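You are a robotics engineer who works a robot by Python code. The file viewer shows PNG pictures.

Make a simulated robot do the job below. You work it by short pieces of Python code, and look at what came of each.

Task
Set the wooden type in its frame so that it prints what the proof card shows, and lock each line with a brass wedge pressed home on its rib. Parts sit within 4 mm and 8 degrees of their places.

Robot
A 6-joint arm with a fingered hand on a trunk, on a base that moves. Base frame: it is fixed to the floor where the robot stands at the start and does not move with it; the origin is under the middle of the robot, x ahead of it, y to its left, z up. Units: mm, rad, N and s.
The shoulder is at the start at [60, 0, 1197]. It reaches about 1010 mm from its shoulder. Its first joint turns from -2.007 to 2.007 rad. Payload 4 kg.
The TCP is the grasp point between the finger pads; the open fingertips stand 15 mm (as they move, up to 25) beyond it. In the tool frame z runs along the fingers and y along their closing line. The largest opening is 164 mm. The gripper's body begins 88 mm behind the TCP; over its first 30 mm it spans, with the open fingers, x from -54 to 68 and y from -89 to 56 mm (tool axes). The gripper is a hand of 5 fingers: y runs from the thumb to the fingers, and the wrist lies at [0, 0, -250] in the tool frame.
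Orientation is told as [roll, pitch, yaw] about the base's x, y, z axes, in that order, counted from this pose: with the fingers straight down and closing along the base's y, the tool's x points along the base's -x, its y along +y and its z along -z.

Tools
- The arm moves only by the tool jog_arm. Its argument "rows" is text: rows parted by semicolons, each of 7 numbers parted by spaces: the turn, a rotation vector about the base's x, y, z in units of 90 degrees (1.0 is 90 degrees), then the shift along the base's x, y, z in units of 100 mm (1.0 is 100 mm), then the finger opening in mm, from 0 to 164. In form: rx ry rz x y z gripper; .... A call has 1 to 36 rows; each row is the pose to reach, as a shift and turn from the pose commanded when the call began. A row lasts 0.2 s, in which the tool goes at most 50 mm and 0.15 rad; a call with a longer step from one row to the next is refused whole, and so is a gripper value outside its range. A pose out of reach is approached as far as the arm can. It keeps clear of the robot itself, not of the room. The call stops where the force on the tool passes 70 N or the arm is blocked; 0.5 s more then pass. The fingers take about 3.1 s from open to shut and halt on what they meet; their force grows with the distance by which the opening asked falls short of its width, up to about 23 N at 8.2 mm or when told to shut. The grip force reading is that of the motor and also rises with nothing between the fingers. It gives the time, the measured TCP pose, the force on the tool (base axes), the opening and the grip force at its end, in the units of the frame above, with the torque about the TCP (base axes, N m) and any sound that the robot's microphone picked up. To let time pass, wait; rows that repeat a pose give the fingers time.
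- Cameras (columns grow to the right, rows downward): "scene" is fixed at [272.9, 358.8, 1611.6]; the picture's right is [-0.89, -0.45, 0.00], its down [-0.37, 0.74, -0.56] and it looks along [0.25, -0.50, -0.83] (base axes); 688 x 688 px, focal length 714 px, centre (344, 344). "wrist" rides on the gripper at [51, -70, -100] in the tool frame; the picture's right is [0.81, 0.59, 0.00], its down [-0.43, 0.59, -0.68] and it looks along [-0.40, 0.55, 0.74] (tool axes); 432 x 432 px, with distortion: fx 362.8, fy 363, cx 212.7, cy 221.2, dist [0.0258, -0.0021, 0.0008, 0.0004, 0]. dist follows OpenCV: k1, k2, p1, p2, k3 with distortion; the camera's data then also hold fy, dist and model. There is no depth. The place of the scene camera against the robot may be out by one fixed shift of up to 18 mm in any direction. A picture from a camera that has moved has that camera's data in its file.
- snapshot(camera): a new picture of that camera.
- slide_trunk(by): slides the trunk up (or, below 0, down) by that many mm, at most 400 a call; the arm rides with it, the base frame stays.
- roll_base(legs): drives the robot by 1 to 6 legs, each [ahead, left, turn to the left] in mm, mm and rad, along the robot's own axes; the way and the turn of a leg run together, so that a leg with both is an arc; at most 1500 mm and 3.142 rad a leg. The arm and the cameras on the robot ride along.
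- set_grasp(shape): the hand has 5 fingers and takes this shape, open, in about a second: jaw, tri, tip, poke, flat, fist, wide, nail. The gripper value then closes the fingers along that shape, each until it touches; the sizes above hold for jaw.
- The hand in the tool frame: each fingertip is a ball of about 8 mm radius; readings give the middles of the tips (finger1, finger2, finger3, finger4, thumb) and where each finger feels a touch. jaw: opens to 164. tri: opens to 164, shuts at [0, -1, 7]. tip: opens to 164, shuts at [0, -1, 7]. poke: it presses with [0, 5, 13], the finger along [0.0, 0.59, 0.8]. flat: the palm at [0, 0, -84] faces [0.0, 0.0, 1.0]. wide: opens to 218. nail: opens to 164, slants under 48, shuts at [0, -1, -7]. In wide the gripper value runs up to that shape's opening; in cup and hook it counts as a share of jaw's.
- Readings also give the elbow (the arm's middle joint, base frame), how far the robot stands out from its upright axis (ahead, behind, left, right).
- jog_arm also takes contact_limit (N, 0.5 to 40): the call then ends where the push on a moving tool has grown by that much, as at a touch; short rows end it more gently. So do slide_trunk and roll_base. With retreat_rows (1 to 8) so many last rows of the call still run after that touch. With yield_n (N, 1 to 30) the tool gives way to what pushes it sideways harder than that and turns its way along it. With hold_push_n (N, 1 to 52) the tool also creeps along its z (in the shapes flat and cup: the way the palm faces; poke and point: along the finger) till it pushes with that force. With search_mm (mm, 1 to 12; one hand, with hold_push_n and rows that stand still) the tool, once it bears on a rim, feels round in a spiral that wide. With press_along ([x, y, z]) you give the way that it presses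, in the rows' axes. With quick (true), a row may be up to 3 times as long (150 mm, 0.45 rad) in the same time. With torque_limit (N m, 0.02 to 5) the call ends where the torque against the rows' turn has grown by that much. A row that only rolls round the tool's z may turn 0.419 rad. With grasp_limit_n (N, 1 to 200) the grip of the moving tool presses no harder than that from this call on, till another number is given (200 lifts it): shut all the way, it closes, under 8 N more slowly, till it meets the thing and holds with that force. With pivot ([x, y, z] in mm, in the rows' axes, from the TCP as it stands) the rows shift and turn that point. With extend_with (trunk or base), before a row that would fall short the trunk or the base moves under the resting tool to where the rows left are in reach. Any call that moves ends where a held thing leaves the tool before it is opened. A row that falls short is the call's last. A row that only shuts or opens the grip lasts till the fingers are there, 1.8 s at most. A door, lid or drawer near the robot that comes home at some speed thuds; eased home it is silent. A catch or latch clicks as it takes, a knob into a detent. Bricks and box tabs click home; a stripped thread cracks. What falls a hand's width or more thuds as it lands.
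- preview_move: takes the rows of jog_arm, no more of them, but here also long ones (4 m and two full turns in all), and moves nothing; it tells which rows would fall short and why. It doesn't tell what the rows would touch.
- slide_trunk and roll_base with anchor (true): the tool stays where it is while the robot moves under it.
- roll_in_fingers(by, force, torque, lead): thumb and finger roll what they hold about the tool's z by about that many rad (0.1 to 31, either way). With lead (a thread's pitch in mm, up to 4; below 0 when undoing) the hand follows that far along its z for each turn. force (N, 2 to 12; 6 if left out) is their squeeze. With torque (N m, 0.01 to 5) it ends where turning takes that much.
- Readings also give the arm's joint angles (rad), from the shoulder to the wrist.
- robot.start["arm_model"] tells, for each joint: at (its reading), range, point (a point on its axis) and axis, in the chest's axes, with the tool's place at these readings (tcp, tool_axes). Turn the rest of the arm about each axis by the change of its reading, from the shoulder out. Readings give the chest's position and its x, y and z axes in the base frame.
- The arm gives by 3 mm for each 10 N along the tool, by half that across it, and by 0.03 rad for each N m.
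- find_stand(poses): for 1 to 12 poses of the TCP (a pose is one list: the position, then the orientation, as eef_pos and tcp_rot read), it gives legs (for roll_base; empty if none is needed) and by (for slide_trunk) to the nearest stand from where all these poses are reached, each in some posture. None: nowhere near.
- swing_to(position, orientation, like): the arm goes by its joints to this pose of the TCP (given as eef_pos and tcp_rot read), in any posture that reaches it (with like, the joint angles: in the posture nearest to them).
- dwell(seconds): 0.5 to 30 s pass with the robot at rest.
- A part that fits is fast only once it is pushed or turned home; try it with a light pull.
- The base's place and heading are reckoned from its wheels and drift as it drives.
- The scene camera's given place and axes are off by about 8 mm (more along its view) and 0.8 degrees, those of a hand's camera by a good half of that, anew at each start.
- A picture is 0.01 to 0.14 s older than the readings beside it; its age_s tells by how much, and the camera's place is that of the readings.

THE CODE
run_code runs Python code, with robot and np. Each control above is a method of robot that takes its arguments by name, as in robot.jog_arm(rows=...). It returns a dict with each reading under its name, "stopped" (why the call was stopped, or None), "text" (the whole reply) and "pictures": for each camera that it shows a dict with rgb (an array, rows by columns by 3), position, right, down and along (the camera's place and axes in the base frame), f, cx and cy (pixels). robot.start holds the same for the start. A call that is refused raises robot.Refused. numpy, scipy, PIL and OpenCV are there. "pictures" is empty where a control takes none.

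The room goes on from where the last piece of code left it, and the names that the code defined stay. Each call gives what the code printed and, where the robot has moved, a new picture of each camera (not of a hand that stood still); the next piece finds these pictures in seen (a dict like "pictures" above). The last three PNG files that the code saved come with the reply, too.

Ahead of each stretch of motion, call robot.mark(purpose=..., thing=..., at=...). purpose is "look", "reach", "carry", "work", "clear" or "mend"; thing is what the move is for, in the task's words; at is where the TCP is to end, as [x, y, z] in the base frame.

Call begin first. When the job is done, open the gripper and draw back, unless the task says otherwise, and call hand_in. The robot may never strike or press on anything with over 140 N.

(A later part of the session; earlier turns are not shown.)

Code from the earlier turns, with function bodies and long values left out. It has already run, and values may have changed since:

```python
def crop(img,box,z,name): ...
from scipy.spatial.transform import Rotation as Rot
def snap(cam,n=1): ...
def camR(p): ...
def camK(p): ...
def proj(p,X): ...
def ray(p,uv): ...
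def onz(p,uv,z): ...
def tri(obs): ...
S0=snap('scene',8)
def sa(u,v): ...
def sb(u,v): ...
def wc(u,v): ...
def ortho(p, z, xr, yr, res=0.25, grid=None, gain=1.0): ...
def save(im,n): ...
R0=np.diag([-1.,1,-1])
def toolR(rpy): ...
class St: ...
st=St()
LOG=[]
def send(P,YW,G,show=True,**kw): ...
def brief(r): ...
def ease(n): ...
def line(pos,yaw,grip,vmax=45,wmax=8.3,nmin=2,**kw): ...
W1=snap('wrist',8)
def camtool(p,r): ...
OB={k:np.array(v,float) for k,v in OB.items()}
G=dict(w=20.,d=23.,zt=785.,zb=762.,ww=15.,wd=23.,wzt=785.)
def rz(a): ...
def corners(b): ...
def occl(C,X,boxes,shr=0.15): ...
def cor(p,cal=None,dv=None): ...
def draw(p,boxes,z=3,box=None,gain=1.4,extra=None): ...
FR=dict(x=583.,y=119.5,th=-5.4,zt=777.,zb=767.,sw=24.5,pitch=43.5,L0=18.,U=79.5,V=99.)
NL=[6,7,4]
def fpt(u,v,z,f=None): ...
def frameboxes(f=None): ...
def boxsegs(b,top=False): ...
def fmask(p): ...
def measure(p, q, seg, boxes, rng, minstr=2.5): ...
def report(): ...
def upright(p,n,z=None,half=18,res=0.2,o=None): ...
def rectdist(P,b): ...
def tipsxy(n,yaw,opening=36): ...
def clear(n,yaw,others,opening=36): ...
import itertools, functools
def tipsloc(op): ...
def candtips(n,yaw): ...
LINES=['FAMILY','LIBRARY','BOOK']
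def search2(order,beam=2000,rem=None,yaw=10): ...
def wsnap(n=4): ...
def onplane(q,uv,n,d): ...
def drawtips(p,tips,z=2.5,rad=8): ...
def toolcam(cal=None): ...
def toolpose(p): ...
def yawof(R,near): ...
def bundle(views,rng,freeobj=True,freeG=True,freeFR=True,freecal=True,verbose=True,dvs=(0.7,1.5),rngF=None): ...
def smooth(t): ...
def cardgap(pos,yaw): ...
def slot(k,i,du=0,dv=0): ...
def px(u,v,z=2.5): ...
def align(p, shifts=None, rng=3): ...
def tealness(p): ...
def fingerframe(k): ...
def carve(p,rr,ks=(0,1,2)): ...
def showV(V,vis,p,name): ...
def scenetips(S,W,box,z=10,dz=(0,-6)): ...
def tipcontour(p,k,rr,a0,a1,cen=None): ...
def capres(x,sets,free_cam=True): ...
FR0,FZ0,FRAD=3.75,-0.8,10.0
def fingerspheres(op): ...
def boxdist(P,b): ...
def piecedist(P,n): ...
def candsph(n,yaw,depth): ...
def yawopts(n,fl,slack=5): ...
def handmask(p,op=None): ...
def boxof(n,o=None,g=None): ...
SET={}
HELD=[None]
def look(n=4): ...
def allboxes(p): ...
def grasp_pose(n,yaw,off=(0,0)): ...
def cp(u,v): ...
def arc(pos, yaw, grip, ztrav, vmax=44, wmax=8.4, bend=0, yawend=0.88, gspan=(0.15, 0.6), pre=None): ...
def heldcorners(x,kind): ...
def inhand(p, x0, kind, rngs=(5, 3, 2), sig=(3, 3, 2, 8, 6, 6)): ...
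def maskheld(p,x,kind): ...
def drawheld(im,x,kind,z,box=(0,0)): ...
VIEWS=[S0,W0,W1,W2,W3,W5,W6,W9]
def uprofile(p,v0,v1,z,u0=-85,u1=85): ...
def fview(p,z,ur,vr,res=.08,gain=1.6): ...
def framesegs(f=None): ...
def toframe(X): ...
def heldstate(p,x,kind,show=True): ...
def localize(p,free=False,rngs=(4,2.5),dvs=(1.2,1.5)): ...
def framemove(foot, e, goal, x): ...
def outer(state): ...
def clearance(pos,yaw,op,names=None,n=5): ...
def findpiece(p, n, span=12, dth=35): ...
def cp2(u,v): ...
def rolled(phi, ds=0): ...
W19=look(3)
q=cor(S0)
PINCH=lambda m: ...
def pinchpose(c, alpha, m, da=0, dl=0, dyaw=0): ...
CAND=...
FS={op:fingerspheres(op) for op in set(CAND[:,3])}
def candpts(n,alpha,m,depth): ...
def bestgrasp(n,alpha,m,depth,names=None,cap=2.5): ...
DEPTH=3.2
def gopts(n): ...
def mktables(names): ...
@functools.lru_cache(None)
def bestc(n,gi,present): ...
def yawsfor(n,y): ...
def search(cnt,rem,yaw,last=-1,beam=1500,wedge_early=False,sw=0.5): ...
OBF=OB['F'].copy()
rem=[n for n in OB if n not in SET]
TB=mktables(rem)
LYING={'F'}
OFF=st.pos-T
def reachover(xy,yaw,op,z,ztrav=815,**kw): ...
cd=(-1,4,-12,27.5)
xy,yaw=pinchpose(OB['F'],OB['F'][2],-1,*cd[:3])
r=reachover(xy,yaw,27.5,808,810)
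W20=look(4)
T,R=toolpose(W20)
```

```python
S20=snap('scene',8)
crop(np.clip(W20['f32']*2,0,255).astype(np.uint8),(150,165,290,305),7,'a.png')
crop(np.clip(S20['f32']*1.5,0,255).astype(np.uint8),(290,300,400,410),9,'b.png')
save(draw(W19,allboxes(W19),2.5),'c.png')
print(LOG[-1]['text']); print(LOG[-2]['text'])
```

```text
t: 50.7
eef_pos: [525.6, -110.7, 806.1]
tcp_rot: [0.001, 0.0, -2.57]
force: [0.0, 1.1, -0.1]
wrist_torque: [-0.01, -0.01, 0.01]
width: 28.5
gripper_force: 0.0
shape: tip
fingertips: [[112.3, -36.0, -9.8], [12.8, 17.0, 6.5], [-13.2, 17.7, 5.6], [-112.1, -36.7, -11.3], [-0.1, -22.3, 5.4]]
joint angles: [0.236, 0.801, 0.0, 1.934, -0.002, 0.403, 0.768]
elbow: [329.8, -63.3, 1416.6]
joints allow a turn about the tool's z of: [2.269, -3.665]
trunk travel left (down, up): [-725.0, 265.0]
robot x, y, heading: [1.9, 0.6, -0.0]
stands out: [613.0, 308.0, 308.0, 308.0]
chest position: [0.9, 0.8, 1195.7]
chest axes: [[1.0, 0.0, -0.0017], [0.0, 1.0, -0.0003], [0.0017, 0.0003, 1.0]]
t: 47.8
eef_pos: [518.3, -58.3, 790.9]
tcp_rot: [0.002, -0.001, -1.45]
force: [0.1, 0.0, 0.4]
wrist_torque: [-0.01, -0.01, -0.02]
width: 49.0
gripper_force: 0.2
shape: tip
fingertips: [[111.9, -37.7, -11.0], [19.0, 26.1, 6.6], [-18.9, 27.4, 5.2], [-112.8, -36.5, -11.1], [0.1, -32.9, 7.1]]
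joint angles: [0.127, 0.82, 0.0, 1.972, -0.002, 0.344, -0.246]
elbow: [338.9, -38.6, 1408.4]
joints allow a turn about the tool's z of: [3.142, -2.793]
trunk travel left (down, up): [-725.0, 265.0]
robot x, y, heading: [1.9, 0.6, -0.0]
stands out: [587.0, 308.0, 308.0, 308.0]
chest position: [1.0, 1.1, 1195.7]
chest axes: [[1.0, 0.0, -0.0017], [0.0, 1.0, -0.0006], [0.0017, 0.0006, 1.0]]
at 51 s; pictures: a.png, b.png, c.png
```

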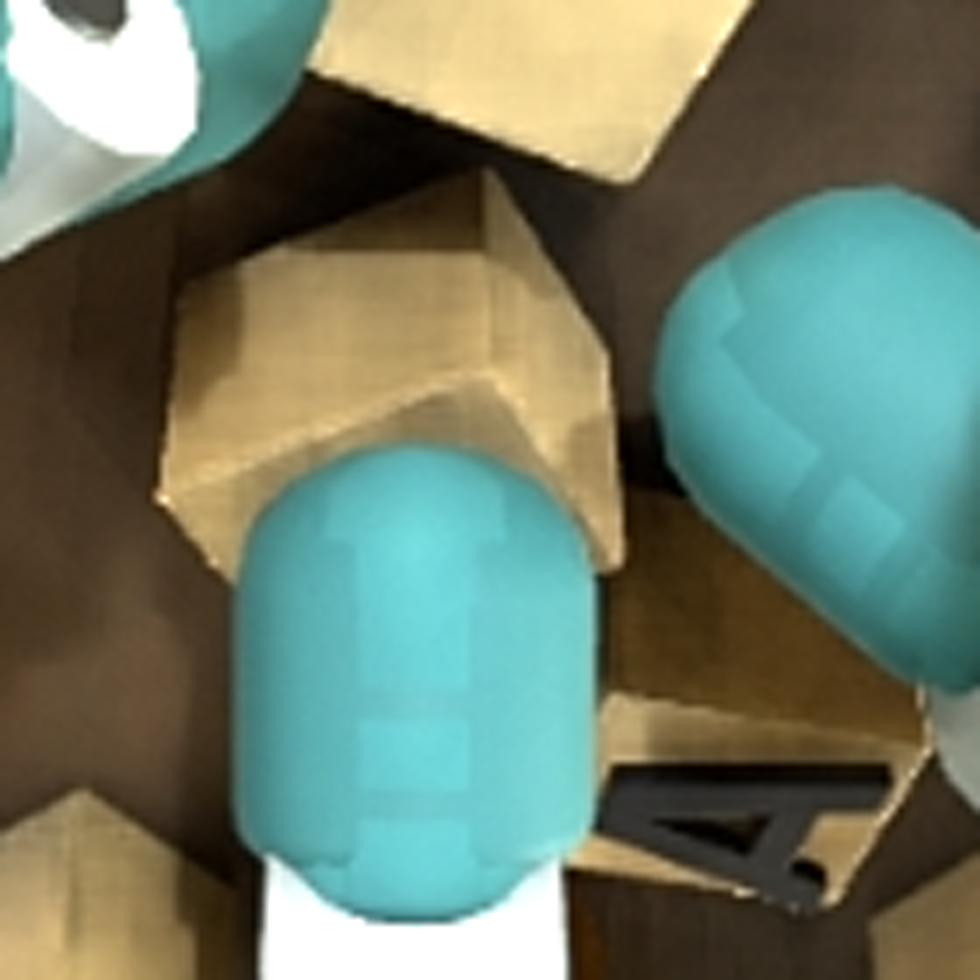

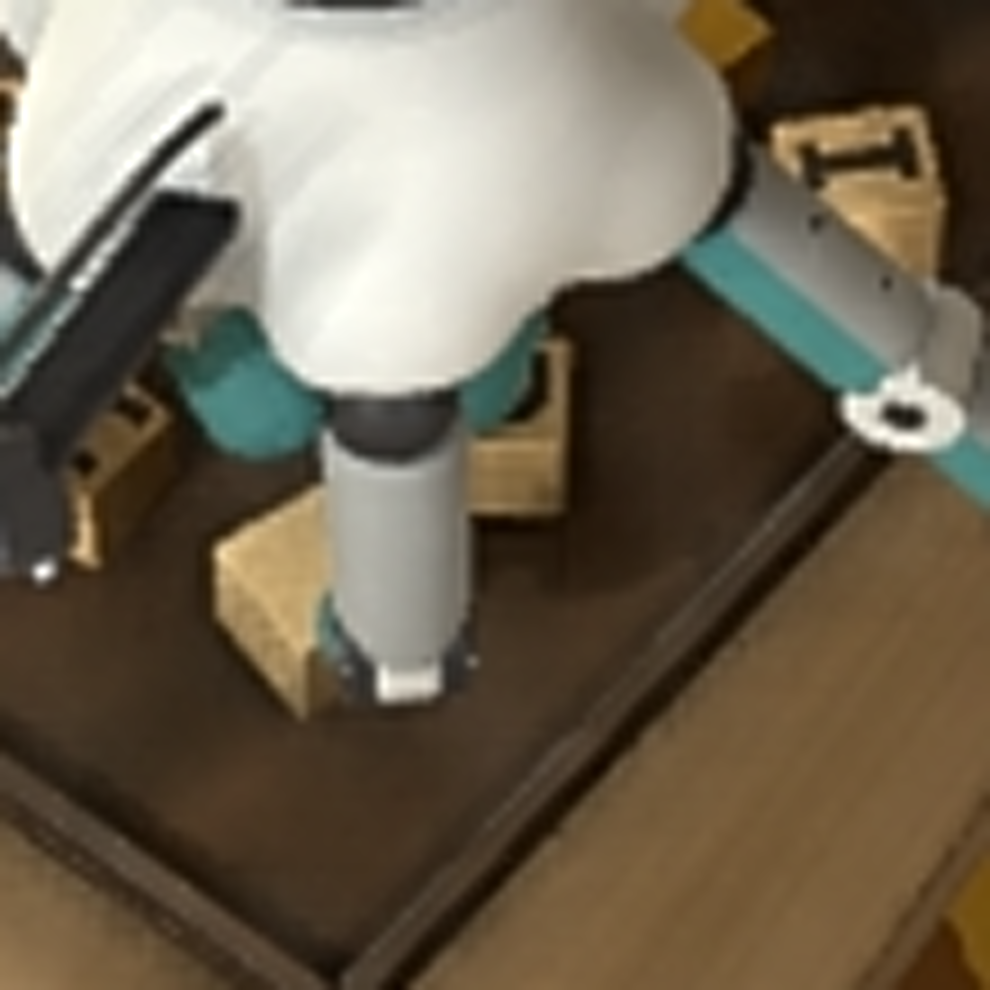

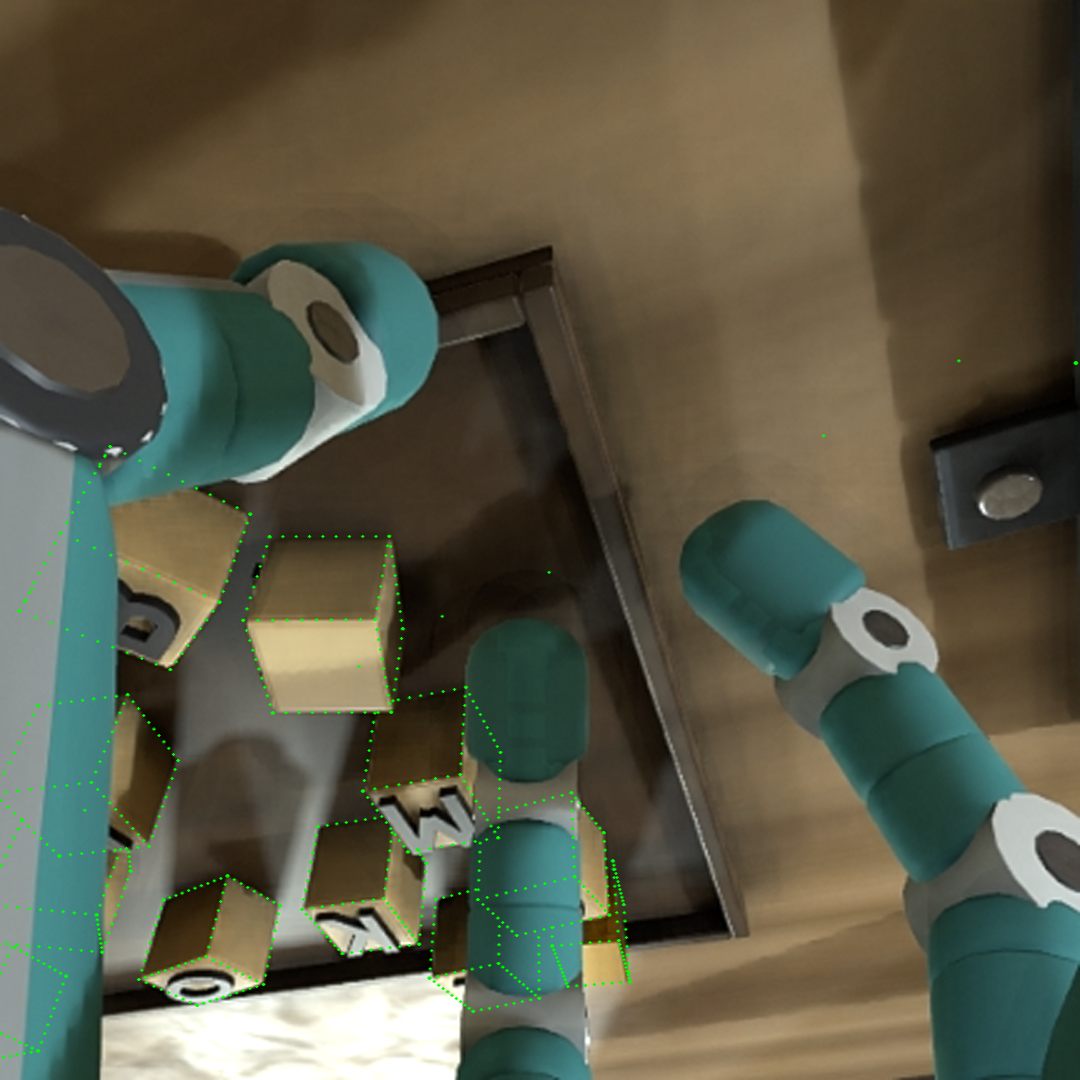

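```python
def cp3(u,v): return np.array([150+(u+.5)/7-.5,165+(v+.5)/7-.5])
X=onz(cor(W20),[cp3(158,497),cp3(490,372),cp3(625,568)],G['zt']); print(X[:,:2],np.linalg.norm(X[0]-X[1]),np.linalg.norm(X[2]-X[1]))
d=X[1]-X[0]; old=OB['B2'].copy(); OB['B2']=np.r_[(X[0]+X[2])[:2]/2,np.degrees(np.arctan2(d[1],d[0]))]
localize(W20,['B2'],(3,2)); print(old,OB['B2'])
for p in VIEWS: p['objs']=[n for n in p['objs'] if n!='B2']
S20['objs']=list(OB)
save(draw(S20,allboxes(S20),14,(310,320,380,390),1.5),'a.png')
for m,al in ((-1,OB['F'][2]),(1,OB['F'][2]+180),(1,OB['F'][2]),(-1,OB['F'][2]+180)):
    cd=bestgrasp('F',al,m,3.5); xy,yaw=pinchpose(OB['F'],al,m,*cd[0][:3]); print(m,cd,round(yaw),clearance(np.r_[xy,793.3-4.3],yaw,cd[0][3])[0])
```

```text
[[ 506.73 -141.24]
 [ 528.09 -131.64]
 [ 536.26 -149.34]] 23.42311679763608 19.49866906833493
n 153 med [0.27]
dv [1.19 0.63 1.63] [-0.6  -1.72  0.32] tool [ 525.04 -111.84  808.51] [   0.07    0.12 -147.29] cmd-meas [-1.01  0.33 -0.34]
[ 503.23 -121.2    25.01] [ 521.48 -145.55   24.87]
-1 (array([-2., -2., 12., 26.]), np.float64(-2.7), np.float64(27.1), np.float64(38.1)) -124 [(-2.7, 'M'), (-2.5, 'B2'), (-2.1, 'F'), (13.0, 'A1'), (39.0, 'O1')]
1 (array([  2. ,   4. , -12. ,  27.5]), np.float64(1.0), np.float64(2.3), np.float64(-7.8)) 68 [(1.0, 'M'), (1.1, 'F'), (12.1, 'B2'), (31.5, 'A1'), (35.6, 'K')]
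1 (array([-1., -2., -4., 33.]), np.float64(2.4), np.float64(6.1), np.float64(6.3)) -104 [(2.4, 'M'), (2.9, 'F'), (13.3, 'B2'), (27.0, 'A1'), (36.0, 'K')]
-1 (array([ 0., -3., -4., 31.]), np.float64(2.7), np.float64(4.4), np.float64(3.6)) 40 [(2.7, 'M'), (3.4, 'F'), (13.7, 'B2'), (26.0, 'A1'), (34.5, 'K')]
at 51 s; pictures: a.png
```

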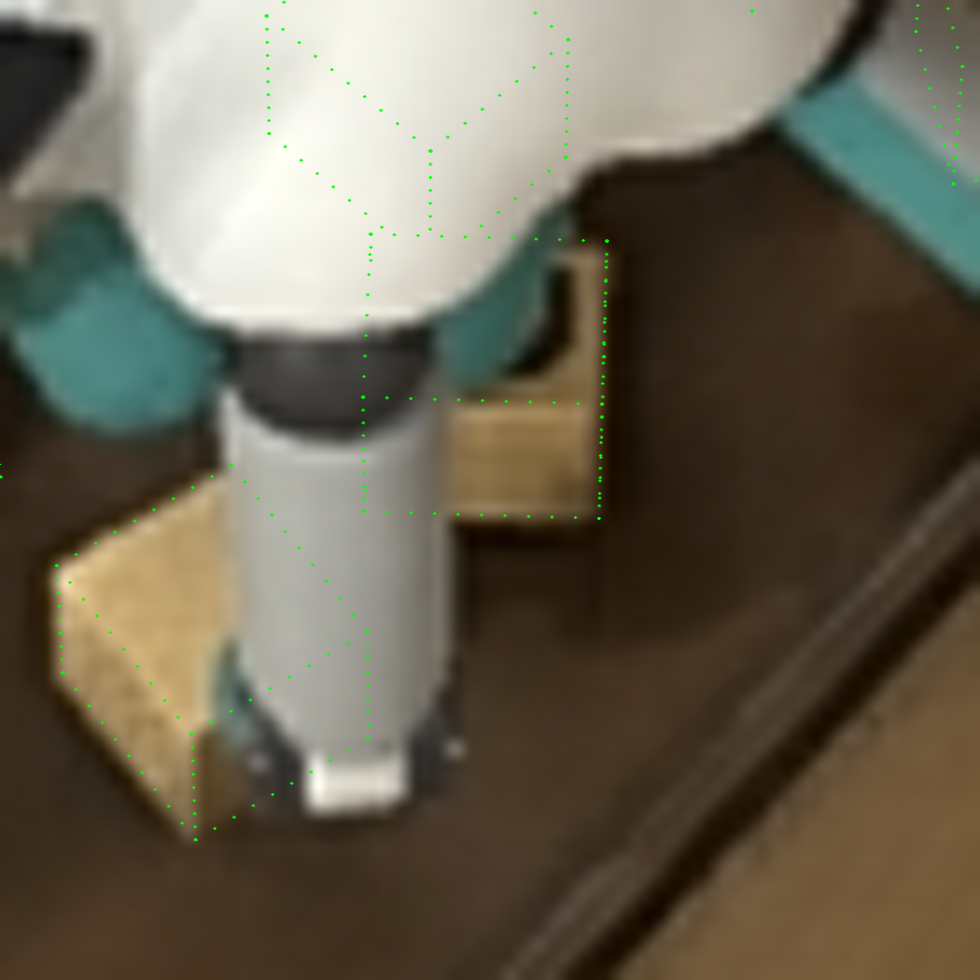

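```python
st.tilt=np.zeros(3)   # rotation vector in the tool frame, degrees
def Rof(yaw,tilt): return rz(yaw)@R0@Rot.from_rotvec(np.radians(tilt)).as_matrix()
def mkrows(P,YW,Gp,TL=None):
    TL=[st.tilt]*len(P) if TL is None else TL; Rs=Rof(st.yaw,st.tilt); rows=[]; prev=np.zeros(3)
    for p,y,g,tl in zip(P,YW,Gp,TL):
        v=Rot.from_matrix(Rof(y,tl)@Rs.T).as_rotvec(); n=np.linalg.norm(v)
        if n>1e-6: v=min([v,v*(1-2*np.pi/n)],key=lambda a:np.linalg.norm(a-prev))
        prev=v; d=(np.array(p)-st.pos)/100; v=v/(np.pi/2)
        rows.append("%.5f %.5f %.5f %.4f %.4f %.4f %.2f"%(*v,*d,g))
    return '; '.join(rows),TL
import re
def send(P,YW,Gp,TL=None,show=True,**kw):
    rows,TL=mkrows(P,YW,Gp,TL)
    r=robot.jog_arm(rows=rows,**kw); st.last=r; LOG.append(r); i=len(P)-1
    if r['stopped']:
        mm=re.search(r'row (\d+)',r['stopped']); i=min(i,int(mm.group(1))-1) if mm else i
        st.pos=np.array(r['eef_pos'],float)
    else: st.pos=np.array(P[-1],float)
    st.yaw=YW[i]; st.grip=Gp[i]; st.tilt=np.array(TL[i],float)
    if show: brief(r)
    return r
def brief(r):
    ft=r['fingertips']
    print('t',r['t'],'F',r['force'],'w',r['width'],'gf',r['gripper_force'],'outer',ft[0],ft[3],'touch',r.get('touch'),'STOP '+r['stopped'][:70] if r['stopped'] else '',[l for l in r['text'].split('\n') if 'sound' in l or 'heard' in l or 'short' in l])
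def scenecheck(S=None,show=True):
    # edge support of each piece in the scene picture, to notice pieces that have moved
    S=S or snap('scene',3); S['objs']=[n for n in OB if n!=HELD[0]]; q=cor(S); bx=allboxes(S); out={}
    for n in S['objs']:
        e=[]
        for sg in boxsegs(boxof(n),True):
            for m in measure(S,q,sg,bx,2.5,4): e.append(abs((m[1]-proj(q,sg[0]+m[0]*(sg[1]-sg[0])))@m[2]))
        out[n]=sum(x<.8 for x in e)
    if show: print('weak in scene:',{k:v for k,v in out.items() if v<4})
    return S
def begin_pick(n,gi,label,pre=None):
    al,m,pt=gopts(n)[gi]; cd=bestgrasp(n,al,m,DEPTH); xy,yaw=pinchpose(OB[n],al,m,*cd[0][:3]); ys=yawsfor(n,yaw); yaw=min(ys,key=lambda y:abs(y-st.yaw))
    print(n,'plan',cd,'yaw',round(yaw)); st.job=dict(n=n,gi=gi,al=al,m=m,pt=pt,cd=cd[0],label=label)
    robot.mark(purpose="reach",thing=label,at=[*xy,G['zt']-4])
    r=reachover(xy,yaw,cd[0][3],G['zt']+15.5,815,pre=pre)
    return hoverlook()
def hoverlook():
    n=st.job['n']; W=look(4); align(W); localize(W,False,(4,2.5))
    near=[k for k in W['objs'] if k not in SET and np.hypot(*(OB[k][:2]-OB[n][:2]))<55]
    old={k:OB[k].copy() for k in near}; keep=W['objs']
    bundle([W],2.5,[n],False,False,False,dvs=(1.2,1.5),verbose=False); print(n,'shift',OB[n]-old[n])
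    st.W=W; save(draw(W,allboxes(W),2),'a.png'); return W
T,R=toolpose(W20); OFF=st.pos-T
W=begin_pick('I2',0,'wooden type I')
S=scenecheck()
```

```text
I2 plan (array([ 0.,  0.,  4., 31.]), np.float64(3.4), np.float64(4.1), np.float64(2.4)) yaw -31
rows 20 card 107
t 55.8 F [-0.5, -0.4, 0.0] w 30.1 gf 0.1 outer [113.0, -36.8, -10.6] [-112.1, -36.7, -11.3] touch None  []
n 91 med [0.37]
dv [-0.59  0.47  0.24] [-0.09  0.18  0.54] tool [ 484.04 -205.56  809.68] [ -0.07   0.2  -31.33] cmd-meas [-0.81 -0.66 -0.22]
I2 shift [-0.03  0.09  0.24]
weak in scene: {'W3': np.int64(1), 'R2': 0, 'A2': 0, 'I2': np.int64(3)}
at 56 s; pictures: scene, wrist, a.png
```

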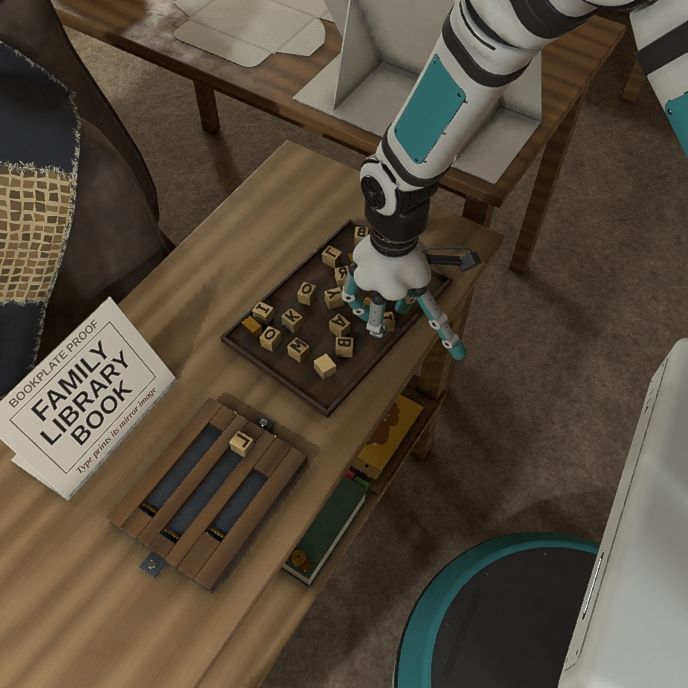

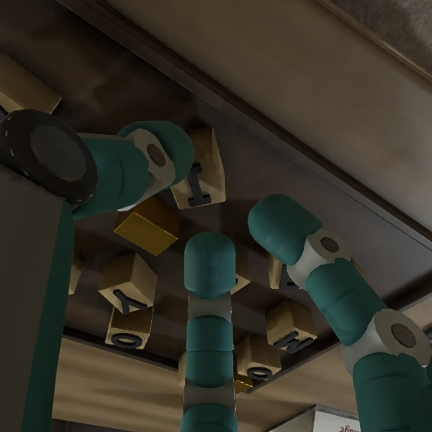

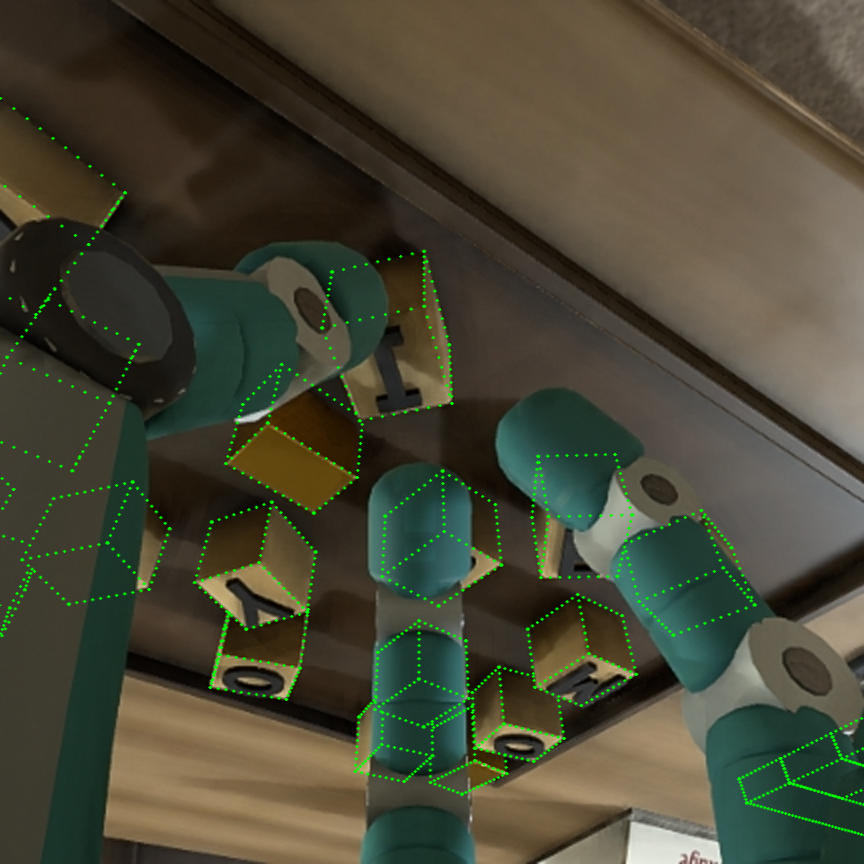

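```python
GRIP=19.0
def do_pick(depth=None,force=4.5,cd=None):
    j=st.job; n=j['n']; depth=depth or DEPTH; T,R=toolpose(st.W); ym=yawof(R,st.yaw)[2]; op=st.last['width']
    al=gopts(n)[j['gi']][0] if n not in LYING else j['al']; m=j['m']; z=boxof(n)[6]-depth+FZ0
    if cd is None:
        best=None
        for da in np.arange(-4,4.1,.5):
            for dl in np.arange(-3,4.1,1):
                for dy in sorted({0,j['cd'][2],j['cd'][2]/2}):
                    xy,yaw=pinchpose(OB[n],al,m,da,dl,dy); P=fingerspheres(op)@(rz(yaw)@R0).T+np.r_[xy,z]
                    c=min(piecedist(P,k).min() for k in OB if np.hypot(*(OB[k][:2]-OB[n][:2]))<75)-FRAD
                    sc=min(c,2.2)-.05*abs(da)-.06*abs(dl-.5)-.04*abs(dy)
                    if best is None or sc>best[0]: best=(sc,c,(da,dl,dy))
        cd=best[2]; print('descend',cd,'room',round(best[1],1))
    xy,yaw=pinchpose(OB[n],al,m,*cd); dyaw=(yaw-ym+180)%360-180; d=np.r_[xy,z]-T; p0=st.pos.copy(); y0=st.yaw
    r=send([p0+d*[1,1,.25],p0+d*[1,1,.55],p0+d*[1,1,.8],p0+d*[1,1,.93],p0+d],[y0+dyaw*.7]+[y0+dyaw]*4,[st.grip]*5,contact_limit=3)
    if r['stopped']: return None
    # close, centring the pinch as far as the neighbours allow
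    xy2,yaw2=pinchpose(OB[n],al,m,0,cd[1],0)
    for f in (1,.5,0):
        x_=xy+(xy2-xy)*f; y_=yaw+(yaw2-yaw)*f; P=fingerspheres(22.5)@(rz(y_)@R0).T+np.r_[x_,z]
        if min(piecedist(P,k).min() for k in OB if k!=n)-FRAD>.7: break
    sh=np.r_[x_-xy,0]; p0=st.pos.copy(); y0=st.yaw
    if np.linalg.norm(sh)>.6 or abs(y_-yaw)>1: r=send([p0+sh*.6,p0+sh,p0+sh],[y0+(y_-yaw)*.6,y0+y_-yaw,y0+y_-yaw],[(st.grip+GRIP)/2,GRIP,GRIP],grasp_limit_n=force)
    else: r=send([p0],[y0],[GRIP],grasp_limit_n=force)
    HELD[0]=n; W=look(3); st.W=W
    x0=np.r_[(PINCH(m)-R0.T@rz(72 if m>0 else 108)@[0,m*cd[1],0])[:2],-depth+FZ0,(OB[n][2]-al)+(72 if m>0 else 108),0,0]
    x0[3]=(x0[3]+180)%360-180
    if n in LYING: st.IH=x0; return W
    st.IH=inhand(W,x0,n[0],sig=(3,3,.7,8,3,3)); print('expected',x0)
    maskheld(W,st.IH,n[0]); localize(W,False,(3,2))
    save(drawheld(draw(W,[],6,(130,110,290,270)),st.IH,n[0],6,(130,110)),'a.png'); return W
W=do_pick()
```

```text
descend (np.float64(0.0), np.float64(1.0), 0) room 2.8
t 57.1 F [-1.0, -0.2, -0.1] w 30.1 gf 0.1 outer [113.0, -36.8, -10.6] [-112.1, -36.7, -11.3] touch None  []
t 58.2 F [0.4, -0.3, 0.0] w 21.3 gf 4.3 outer [103.7, -32.9, -2.7] [-106.6, -34.5, -4.9] touch [None, None, [-10.5, 11.6, 6.5], None, [-2.3, -10.0, 6.0]]  []
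inhand [-6.89  0.22 -4.   70.1   1.99  2.26] n 19 med 0.12
expected [-6.55 -1.31 -4.   72.    0.    0.  ]
n 79 med [0.4]
dv [-1.18  0.16 -0.59] [ 0.16  0.57 -0.3 ] tool [ 484.32 -204.68  790.5 ] [  0.33   0.02 -34.87] cmd-meas [-1.19 -1.39 -0.48]
at 58 s; pictures: scene, wrist, a.png
```

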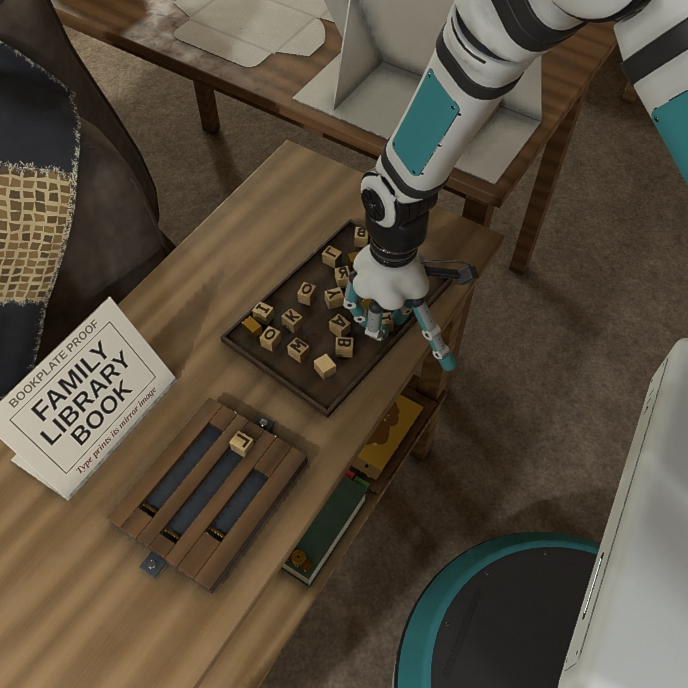

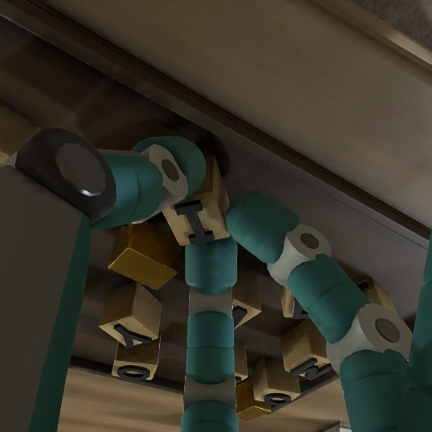

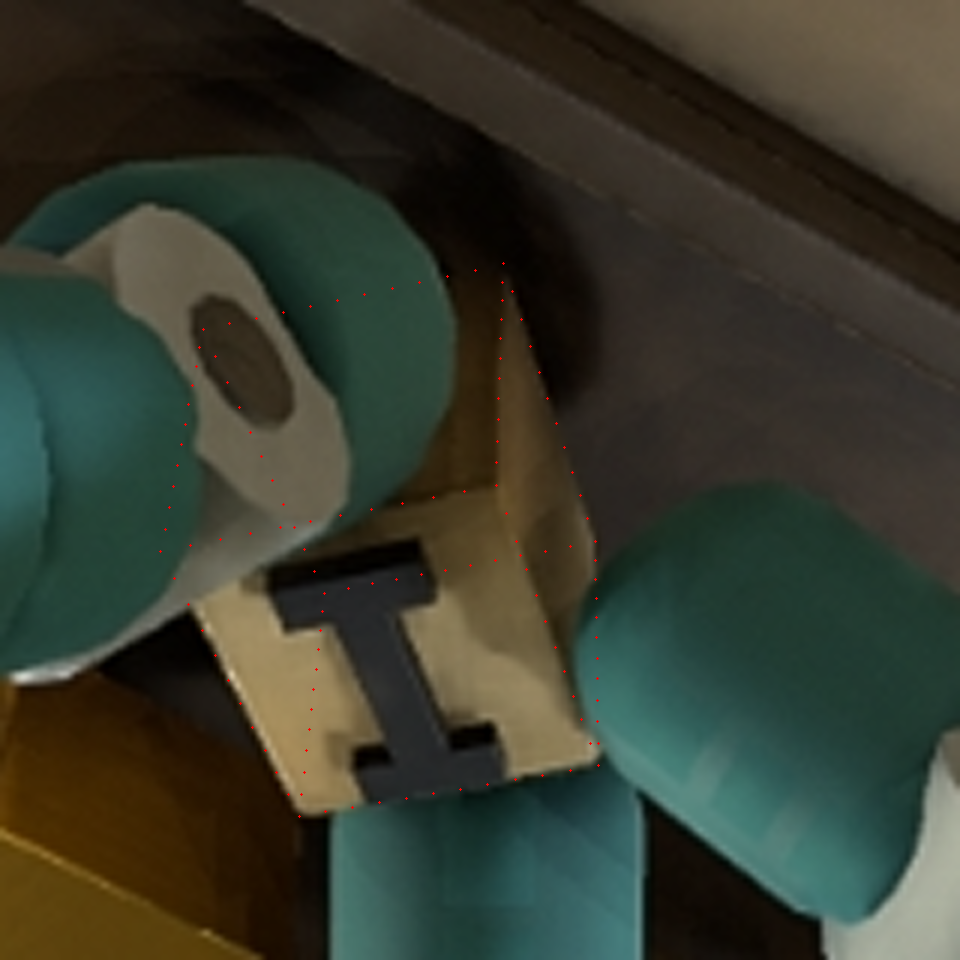

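```python
def vplace(k,i): return -(NL[k]*20+FR['L0'])/2+10+20*i
def prevv(k,i):
    if i==0: return vplace(k,0)-20
    n=[m for m in SET if SET[m]==(k,i-1)][0]; return toframe(np.r_[OB[n][:2],0])[1]
def carry(k,i,gap=4.5,hover=2.8,tilt=None):
    global OFF
    j=st.job; n=j['n']; j.update(k=k,i=i); T,R=toolpose(st.W); OFF=st.pos-T; x=st.IH; kind=n[0]
    want=FR['th']-x[3]+(0 if abs(x[3]-(72 if j['m']>0 else 108))<90 and j['pt']==0 else 0)
    # the pinch runs along +u (pt 0) or -u (pt 180)
    rel=(x[3]+90)%180-90 if j['m']>0 else x[3]%180
    rel=x[3]%180
    yp=FR['th']-rel+j['pt']
    c,Rb,dims=heldcorners(x,kind); footl=c[4:].mean(0)
    v=max(prevv(k,i)+20,vplace(k,i))+gap if kind!='W' else j['v']
    tl=np.zeros(3) if tilt is None else tilt
    goal=fpt((1-k)*44,v,FR['zt']+hover)-Rof(yp,tl)@footl
    ztrav=FR['zb']+23+7+footl[2]
    robot.mark(purpose="carry",thing=j['label'],at=(goal-[0,0,hover+6]).tolist())
    top=goal+OFF; top[2]=ztrav+OFF[2]-3; bend=-25 if (k==0 and abs(yp-st.yaw)>60) else 0
    P,Y,Gp=arc(top,yp,GRIP,ztrav+OFF[2],bend=bend)
    for f in (.45,.85,1): P.append(top+(goal+OFF-top)*f);Y.append(yp);Gp.append(GRIP)
    TL=[st.tilt+(tl-st.tilt)*smooth((a-4)/(len(P)-7)) for a in range(len(P))]
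    print('rows',len(P),'card',round(min(cardgap(p,y) for p,y in zip(P,Y))))
    r=send(P,Y,Gp,TL)
    return heldlook()
def heldlook(show=True):
    n=HELD[0]; W=look(4); x0=st.IH.copy(); x0[4:]*=.5
    st.IH=inhand(W,x0,n[0],sig=(2,2,.35,5,1.2,1.2)); maskheld(W,st.IH,n[0]); align(W); localize(W,False,(4,2.5,2))
    st.foot,st.e,_=heldstate(W,st.IH,n[0]); st.W=W
    k=st.job['k']; u=(1-k)*44
    if show:
        save(drawheld(draw(W,allboxes(W),2.2),st.IH,n[0],2.2),'a.png')
    return W
st.IH[4:]=0; st.IH[2]=toolpose(st.W)[0][2]-G['zt']
W=carry(1,1)
save(fview(W,FR['zt'],(-35,35),(-85,-15),.07),'b.png')
```

```text
rows 16 card 105
t 62.3 F [-0.4, -0.4, -0.7] w 22.2 gf 4.9 outer [98.7, -31.6, 1.3] [-97.9, -31.9, 0.6] touch [None, None, [-8.8, 10.8, 6.2], None, [-2.7, -12.4, 5.5]]  []
inhand [-6.68 -0.05 -3.9  71.4   1.15  0.31] n 18 med 0.23
n 43 med [0.3]
dv [0.08 0.08 2.12] [ 0.18 -0.21  0.03] tool [570.57  82.79 805.15] [  0.03  -0.1  -75.65] cmd-meas [-0.38 -1.99  0.63]
foot u,v,h [ -1.26 -41.44   1.79] top [ -1.16 -41.82  22.56] turn [1.06 0.24 1.61]
at 62 s; pictures: scene, wrist, a.png, b.png
```

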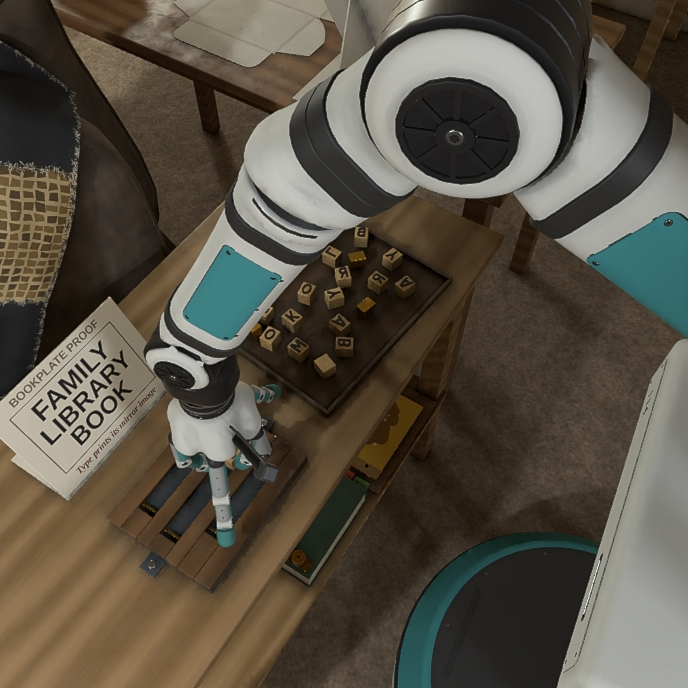

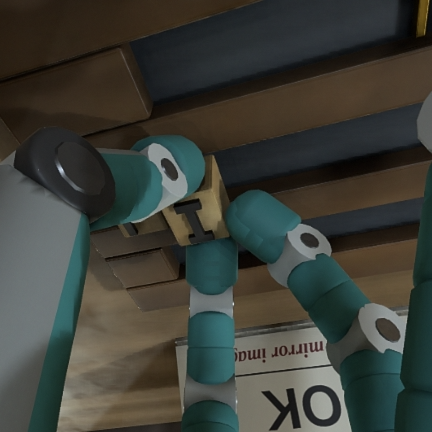

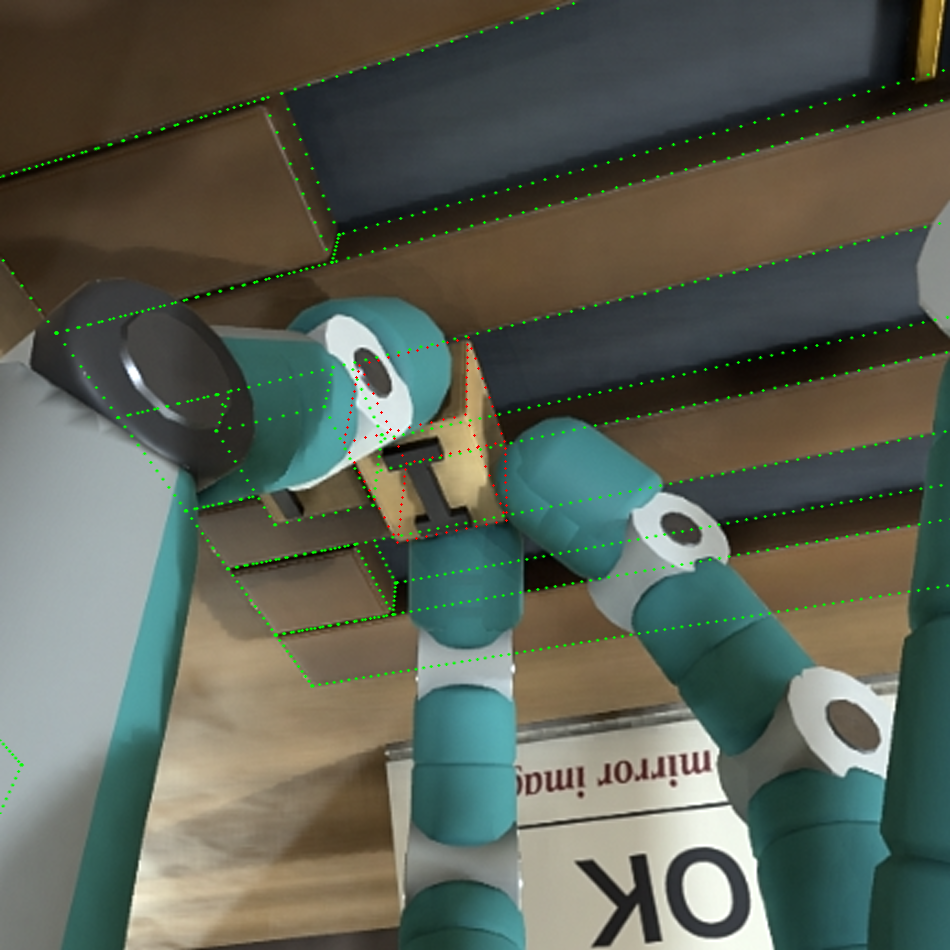

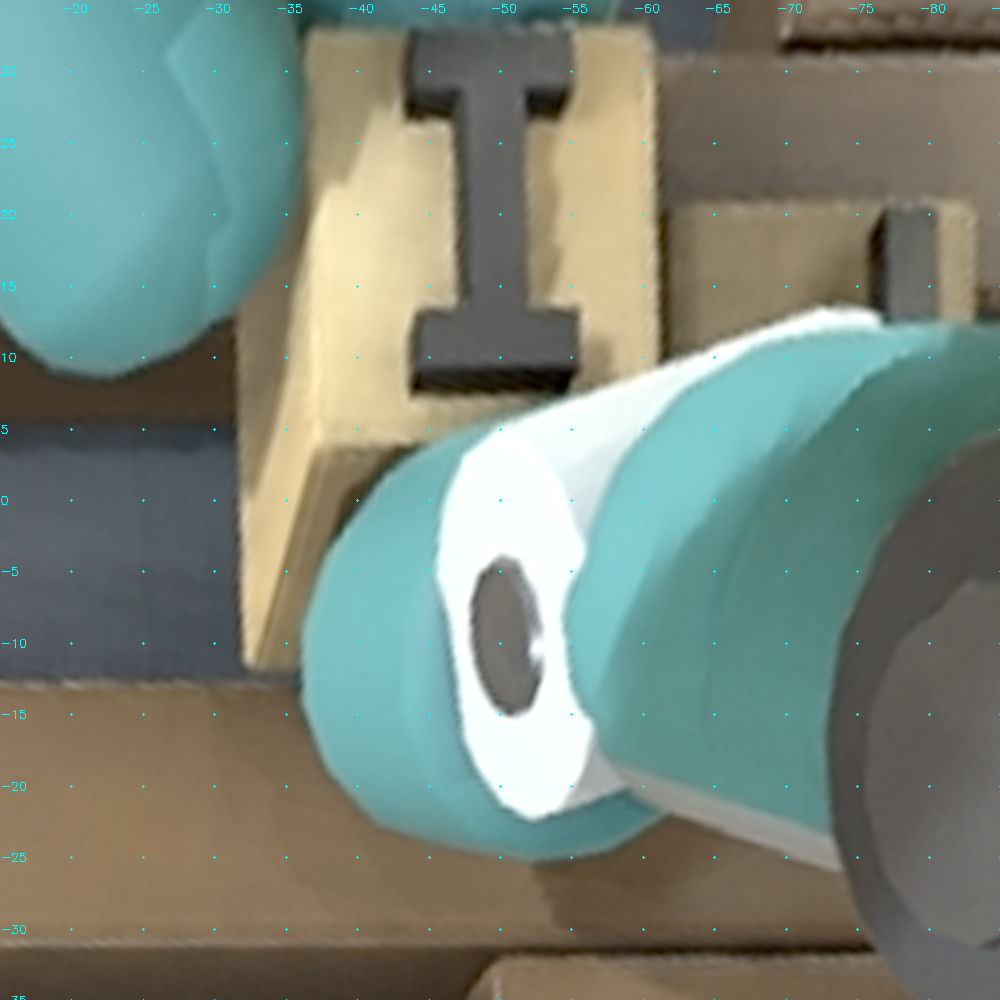

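```python
def insert(hend=-6.3,vend=None,du=0.,over=0.3,limit=2.2):
    j=st.job; k,i=j['k'],j['i']; foot,e=st.foot,st.e; u=(1-k)*44+du
    vend=vplace(k,i)-over if vend is None else vend
    v0=min(foot[1],max(prevv(k,i)+20,vplace(k,i))+2.5) if HELD[0][0]!='W' else vend
    dyaw=-e[2]; off=Rof(st.yaw,st.tilt)@heldcorners(st.IH,HELD[0][0])[0][4:].mean(0)
    def tcp(v,h): return st.pos+rz(FR['th'])@(np.array([u,v,h])-foot)-(rz(dyaw)@off-off)
    P=[tcp(v0,max(1.0,foot[2]*.6))]; hs=[0.6]; 
    while hs[-1]>hend+.01: hs.append(max(hend,hs[-1]-(1.3 if hs[-1]>-1.5 else 2.4)))
    P+=[tcp(v0,h) for h in hs]
    ns=int(np.ceil(abs(v0-vend)/1.8))
    P+=[tcp(v0+(vend-v0)*(a+1)/ns,hend) for a in range(ns)]
    r=send(P,[st.yaw+dyaw]*len(P),[GRIP]*len(P),contact_limit=limit); print('rows',len(P))
    return heldlook()
W=insert()
save(fview(W,FR['zt'],(-35,35),(-85,-15),.07),'b.png')
```

```text
t 64.4 F [0.0, 1.2, 0.0] w 22.2 gf 4.3 outer [98.7, -31.6, 1.3] [-97.9, -31.9, 0.6] touch [None, None, [-9.8, 10.8, 7.0], None, [-2.2, -12.2, 5.0]]  []
rows 9
inhand [-6.75 -0.21 -3.88 70.71  2.66  0.29] n 19 med 0.2
n 33 med [0.26]
dv [-0.82  1.2   0.31] [-0.08 -0.43 -0.21] tool [571.71  74.52 796.99] [ -0.06  -0.06 -77.17] cmd-meas [-0.96 -2.12  0.7 ]
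foot u,v,h [  0.42 -49.17  -6.37] top [  0.53 -50.11  14.38] turn [ 2.58  0.33 -0.58]
at 64 s; pictures: scene, wrist, a.png, b.png
```

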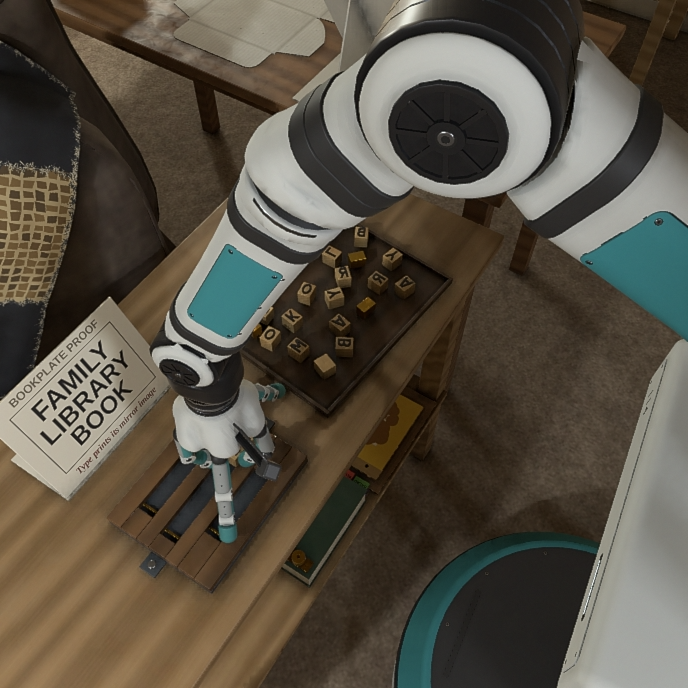

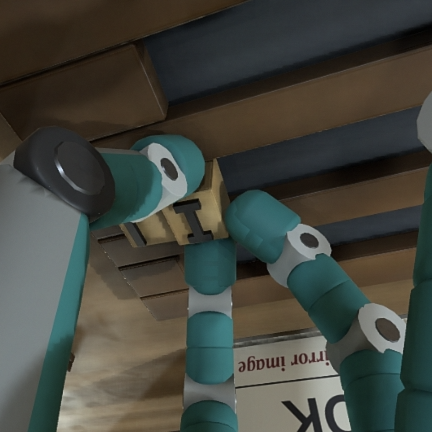

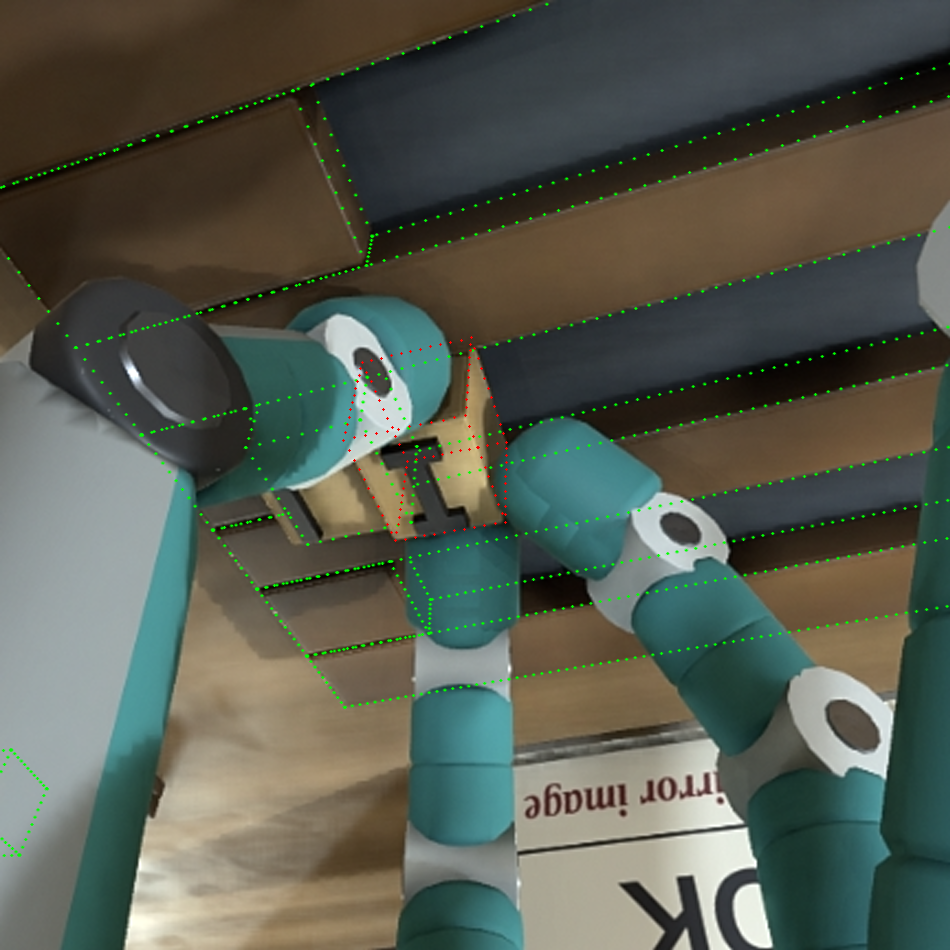

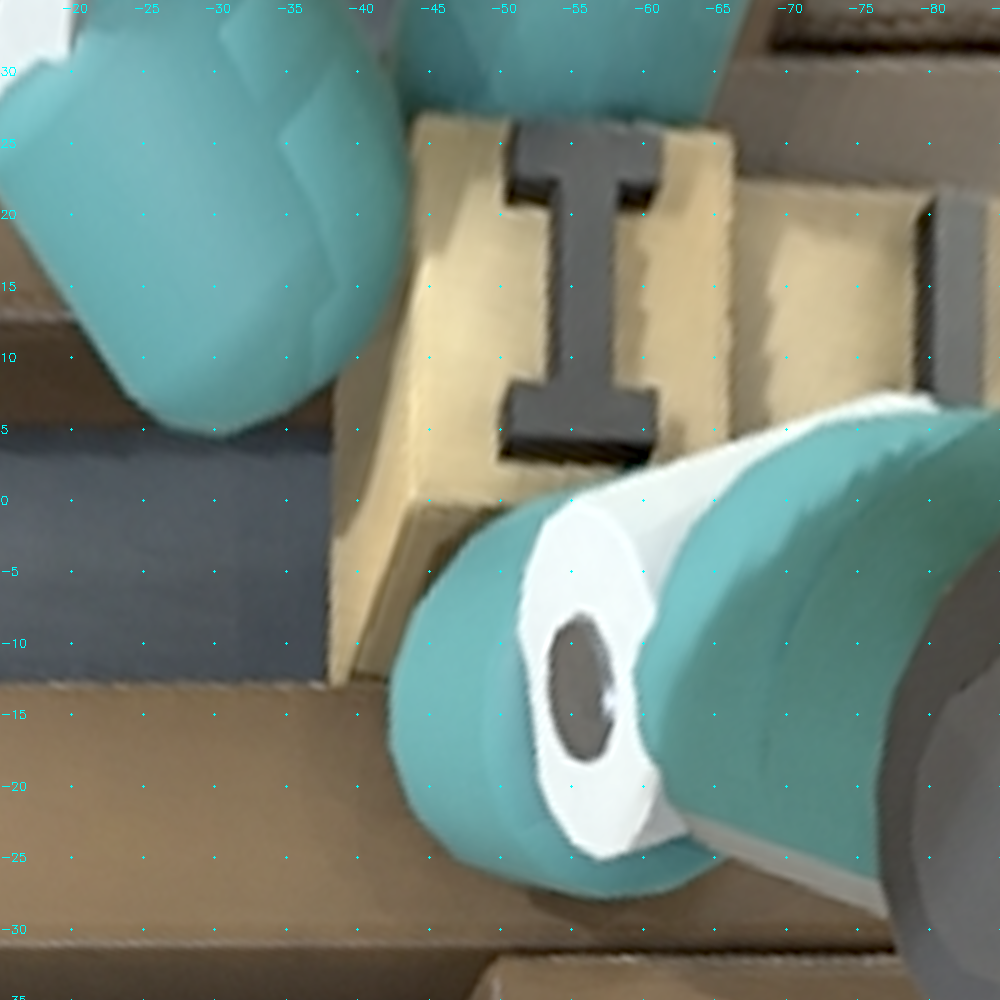

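```python
def release(op=28,shift=(0,0,0)):
    global OFF
    j=st.job; n=j['n']; T,R=toolpose(st.W); OFF=st.pos-T; sh=rz(FR['th'])@np.array(shift,float)
    robot.mark(purpose="clear",thing=j['label'],at=(T+sh).tolist())
    if np.any(sh): r=send([st.pos+sh*.6,st.pos+sh],[st.yaw]*2,[op]*2)
    else: r=send([st.pos.copy()],[st.yaw],[op])
    HELD[0]=None; k,i=j['k'],j['i']; SET[n]=(k,i); OB[n]=np.r_[fpt((1-k)*44,st.foot[1],0)[:2],FR['th']]
    for m in SET:
        if SET[m][0]==k and SET[m][1]<i and n[0]!='W':
            v=min(toframe(np.r_[OB[m][:2],0])[1],max(vplace(k,SET[m][1]),st.foot[1]-20*(i-SET[m][1]))); OB[m]=np.r_[fpt((1-k)*44,v,0)[:2],FR['th']]
    dv=st.W['dv'].copy(); W=look(3); W['dv']=dv; localize(W,False,(3,)); bundle([W],4,[n],False,False,False,dvs=(1.2,1.5),verbose=False); bundle([W],2.5,[n],False,False,False,dvs=(1.2,1.5),verbose=False)
    f=toframe(np.r_[OB[n][:2],0]); print(n,'set at u,v',f[:2],'wanted',(1-k)*44,vplace(k,i),'turn',round(OB[n][2]-FR['th'],1))
    OB[n]=np.r_[fpt((1-k)*44,f[1],0)[:2],FR['th']]
    st.W=W; OFF=st.pos-toolpose(W)[0]; save(draw(W,allboxes(W),2),'c.png'); return W
W=release()
```

```text
t 65.7 F [-0.1, -0.1, 0.2] w 27.9 gf 0.0 outer [104.0, -32.8, -2.2] [-104.3, -34.8, -4.6] touch None  []
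n 50 med [0.35]
dv [-1.2   1.25  0.54] [-0.43 -0.    1.1 ] tool [571.22  73.59 797.35] [ -0.07  -0.22 -77.1 ] cmd-meas [-0.47 -1.2   0.34]
I2 set at u,v [ -0.36 -49.34] wanted 0 -49.5 turn 0.3
at 66 s; pictures: scene, wrist, c.png
```

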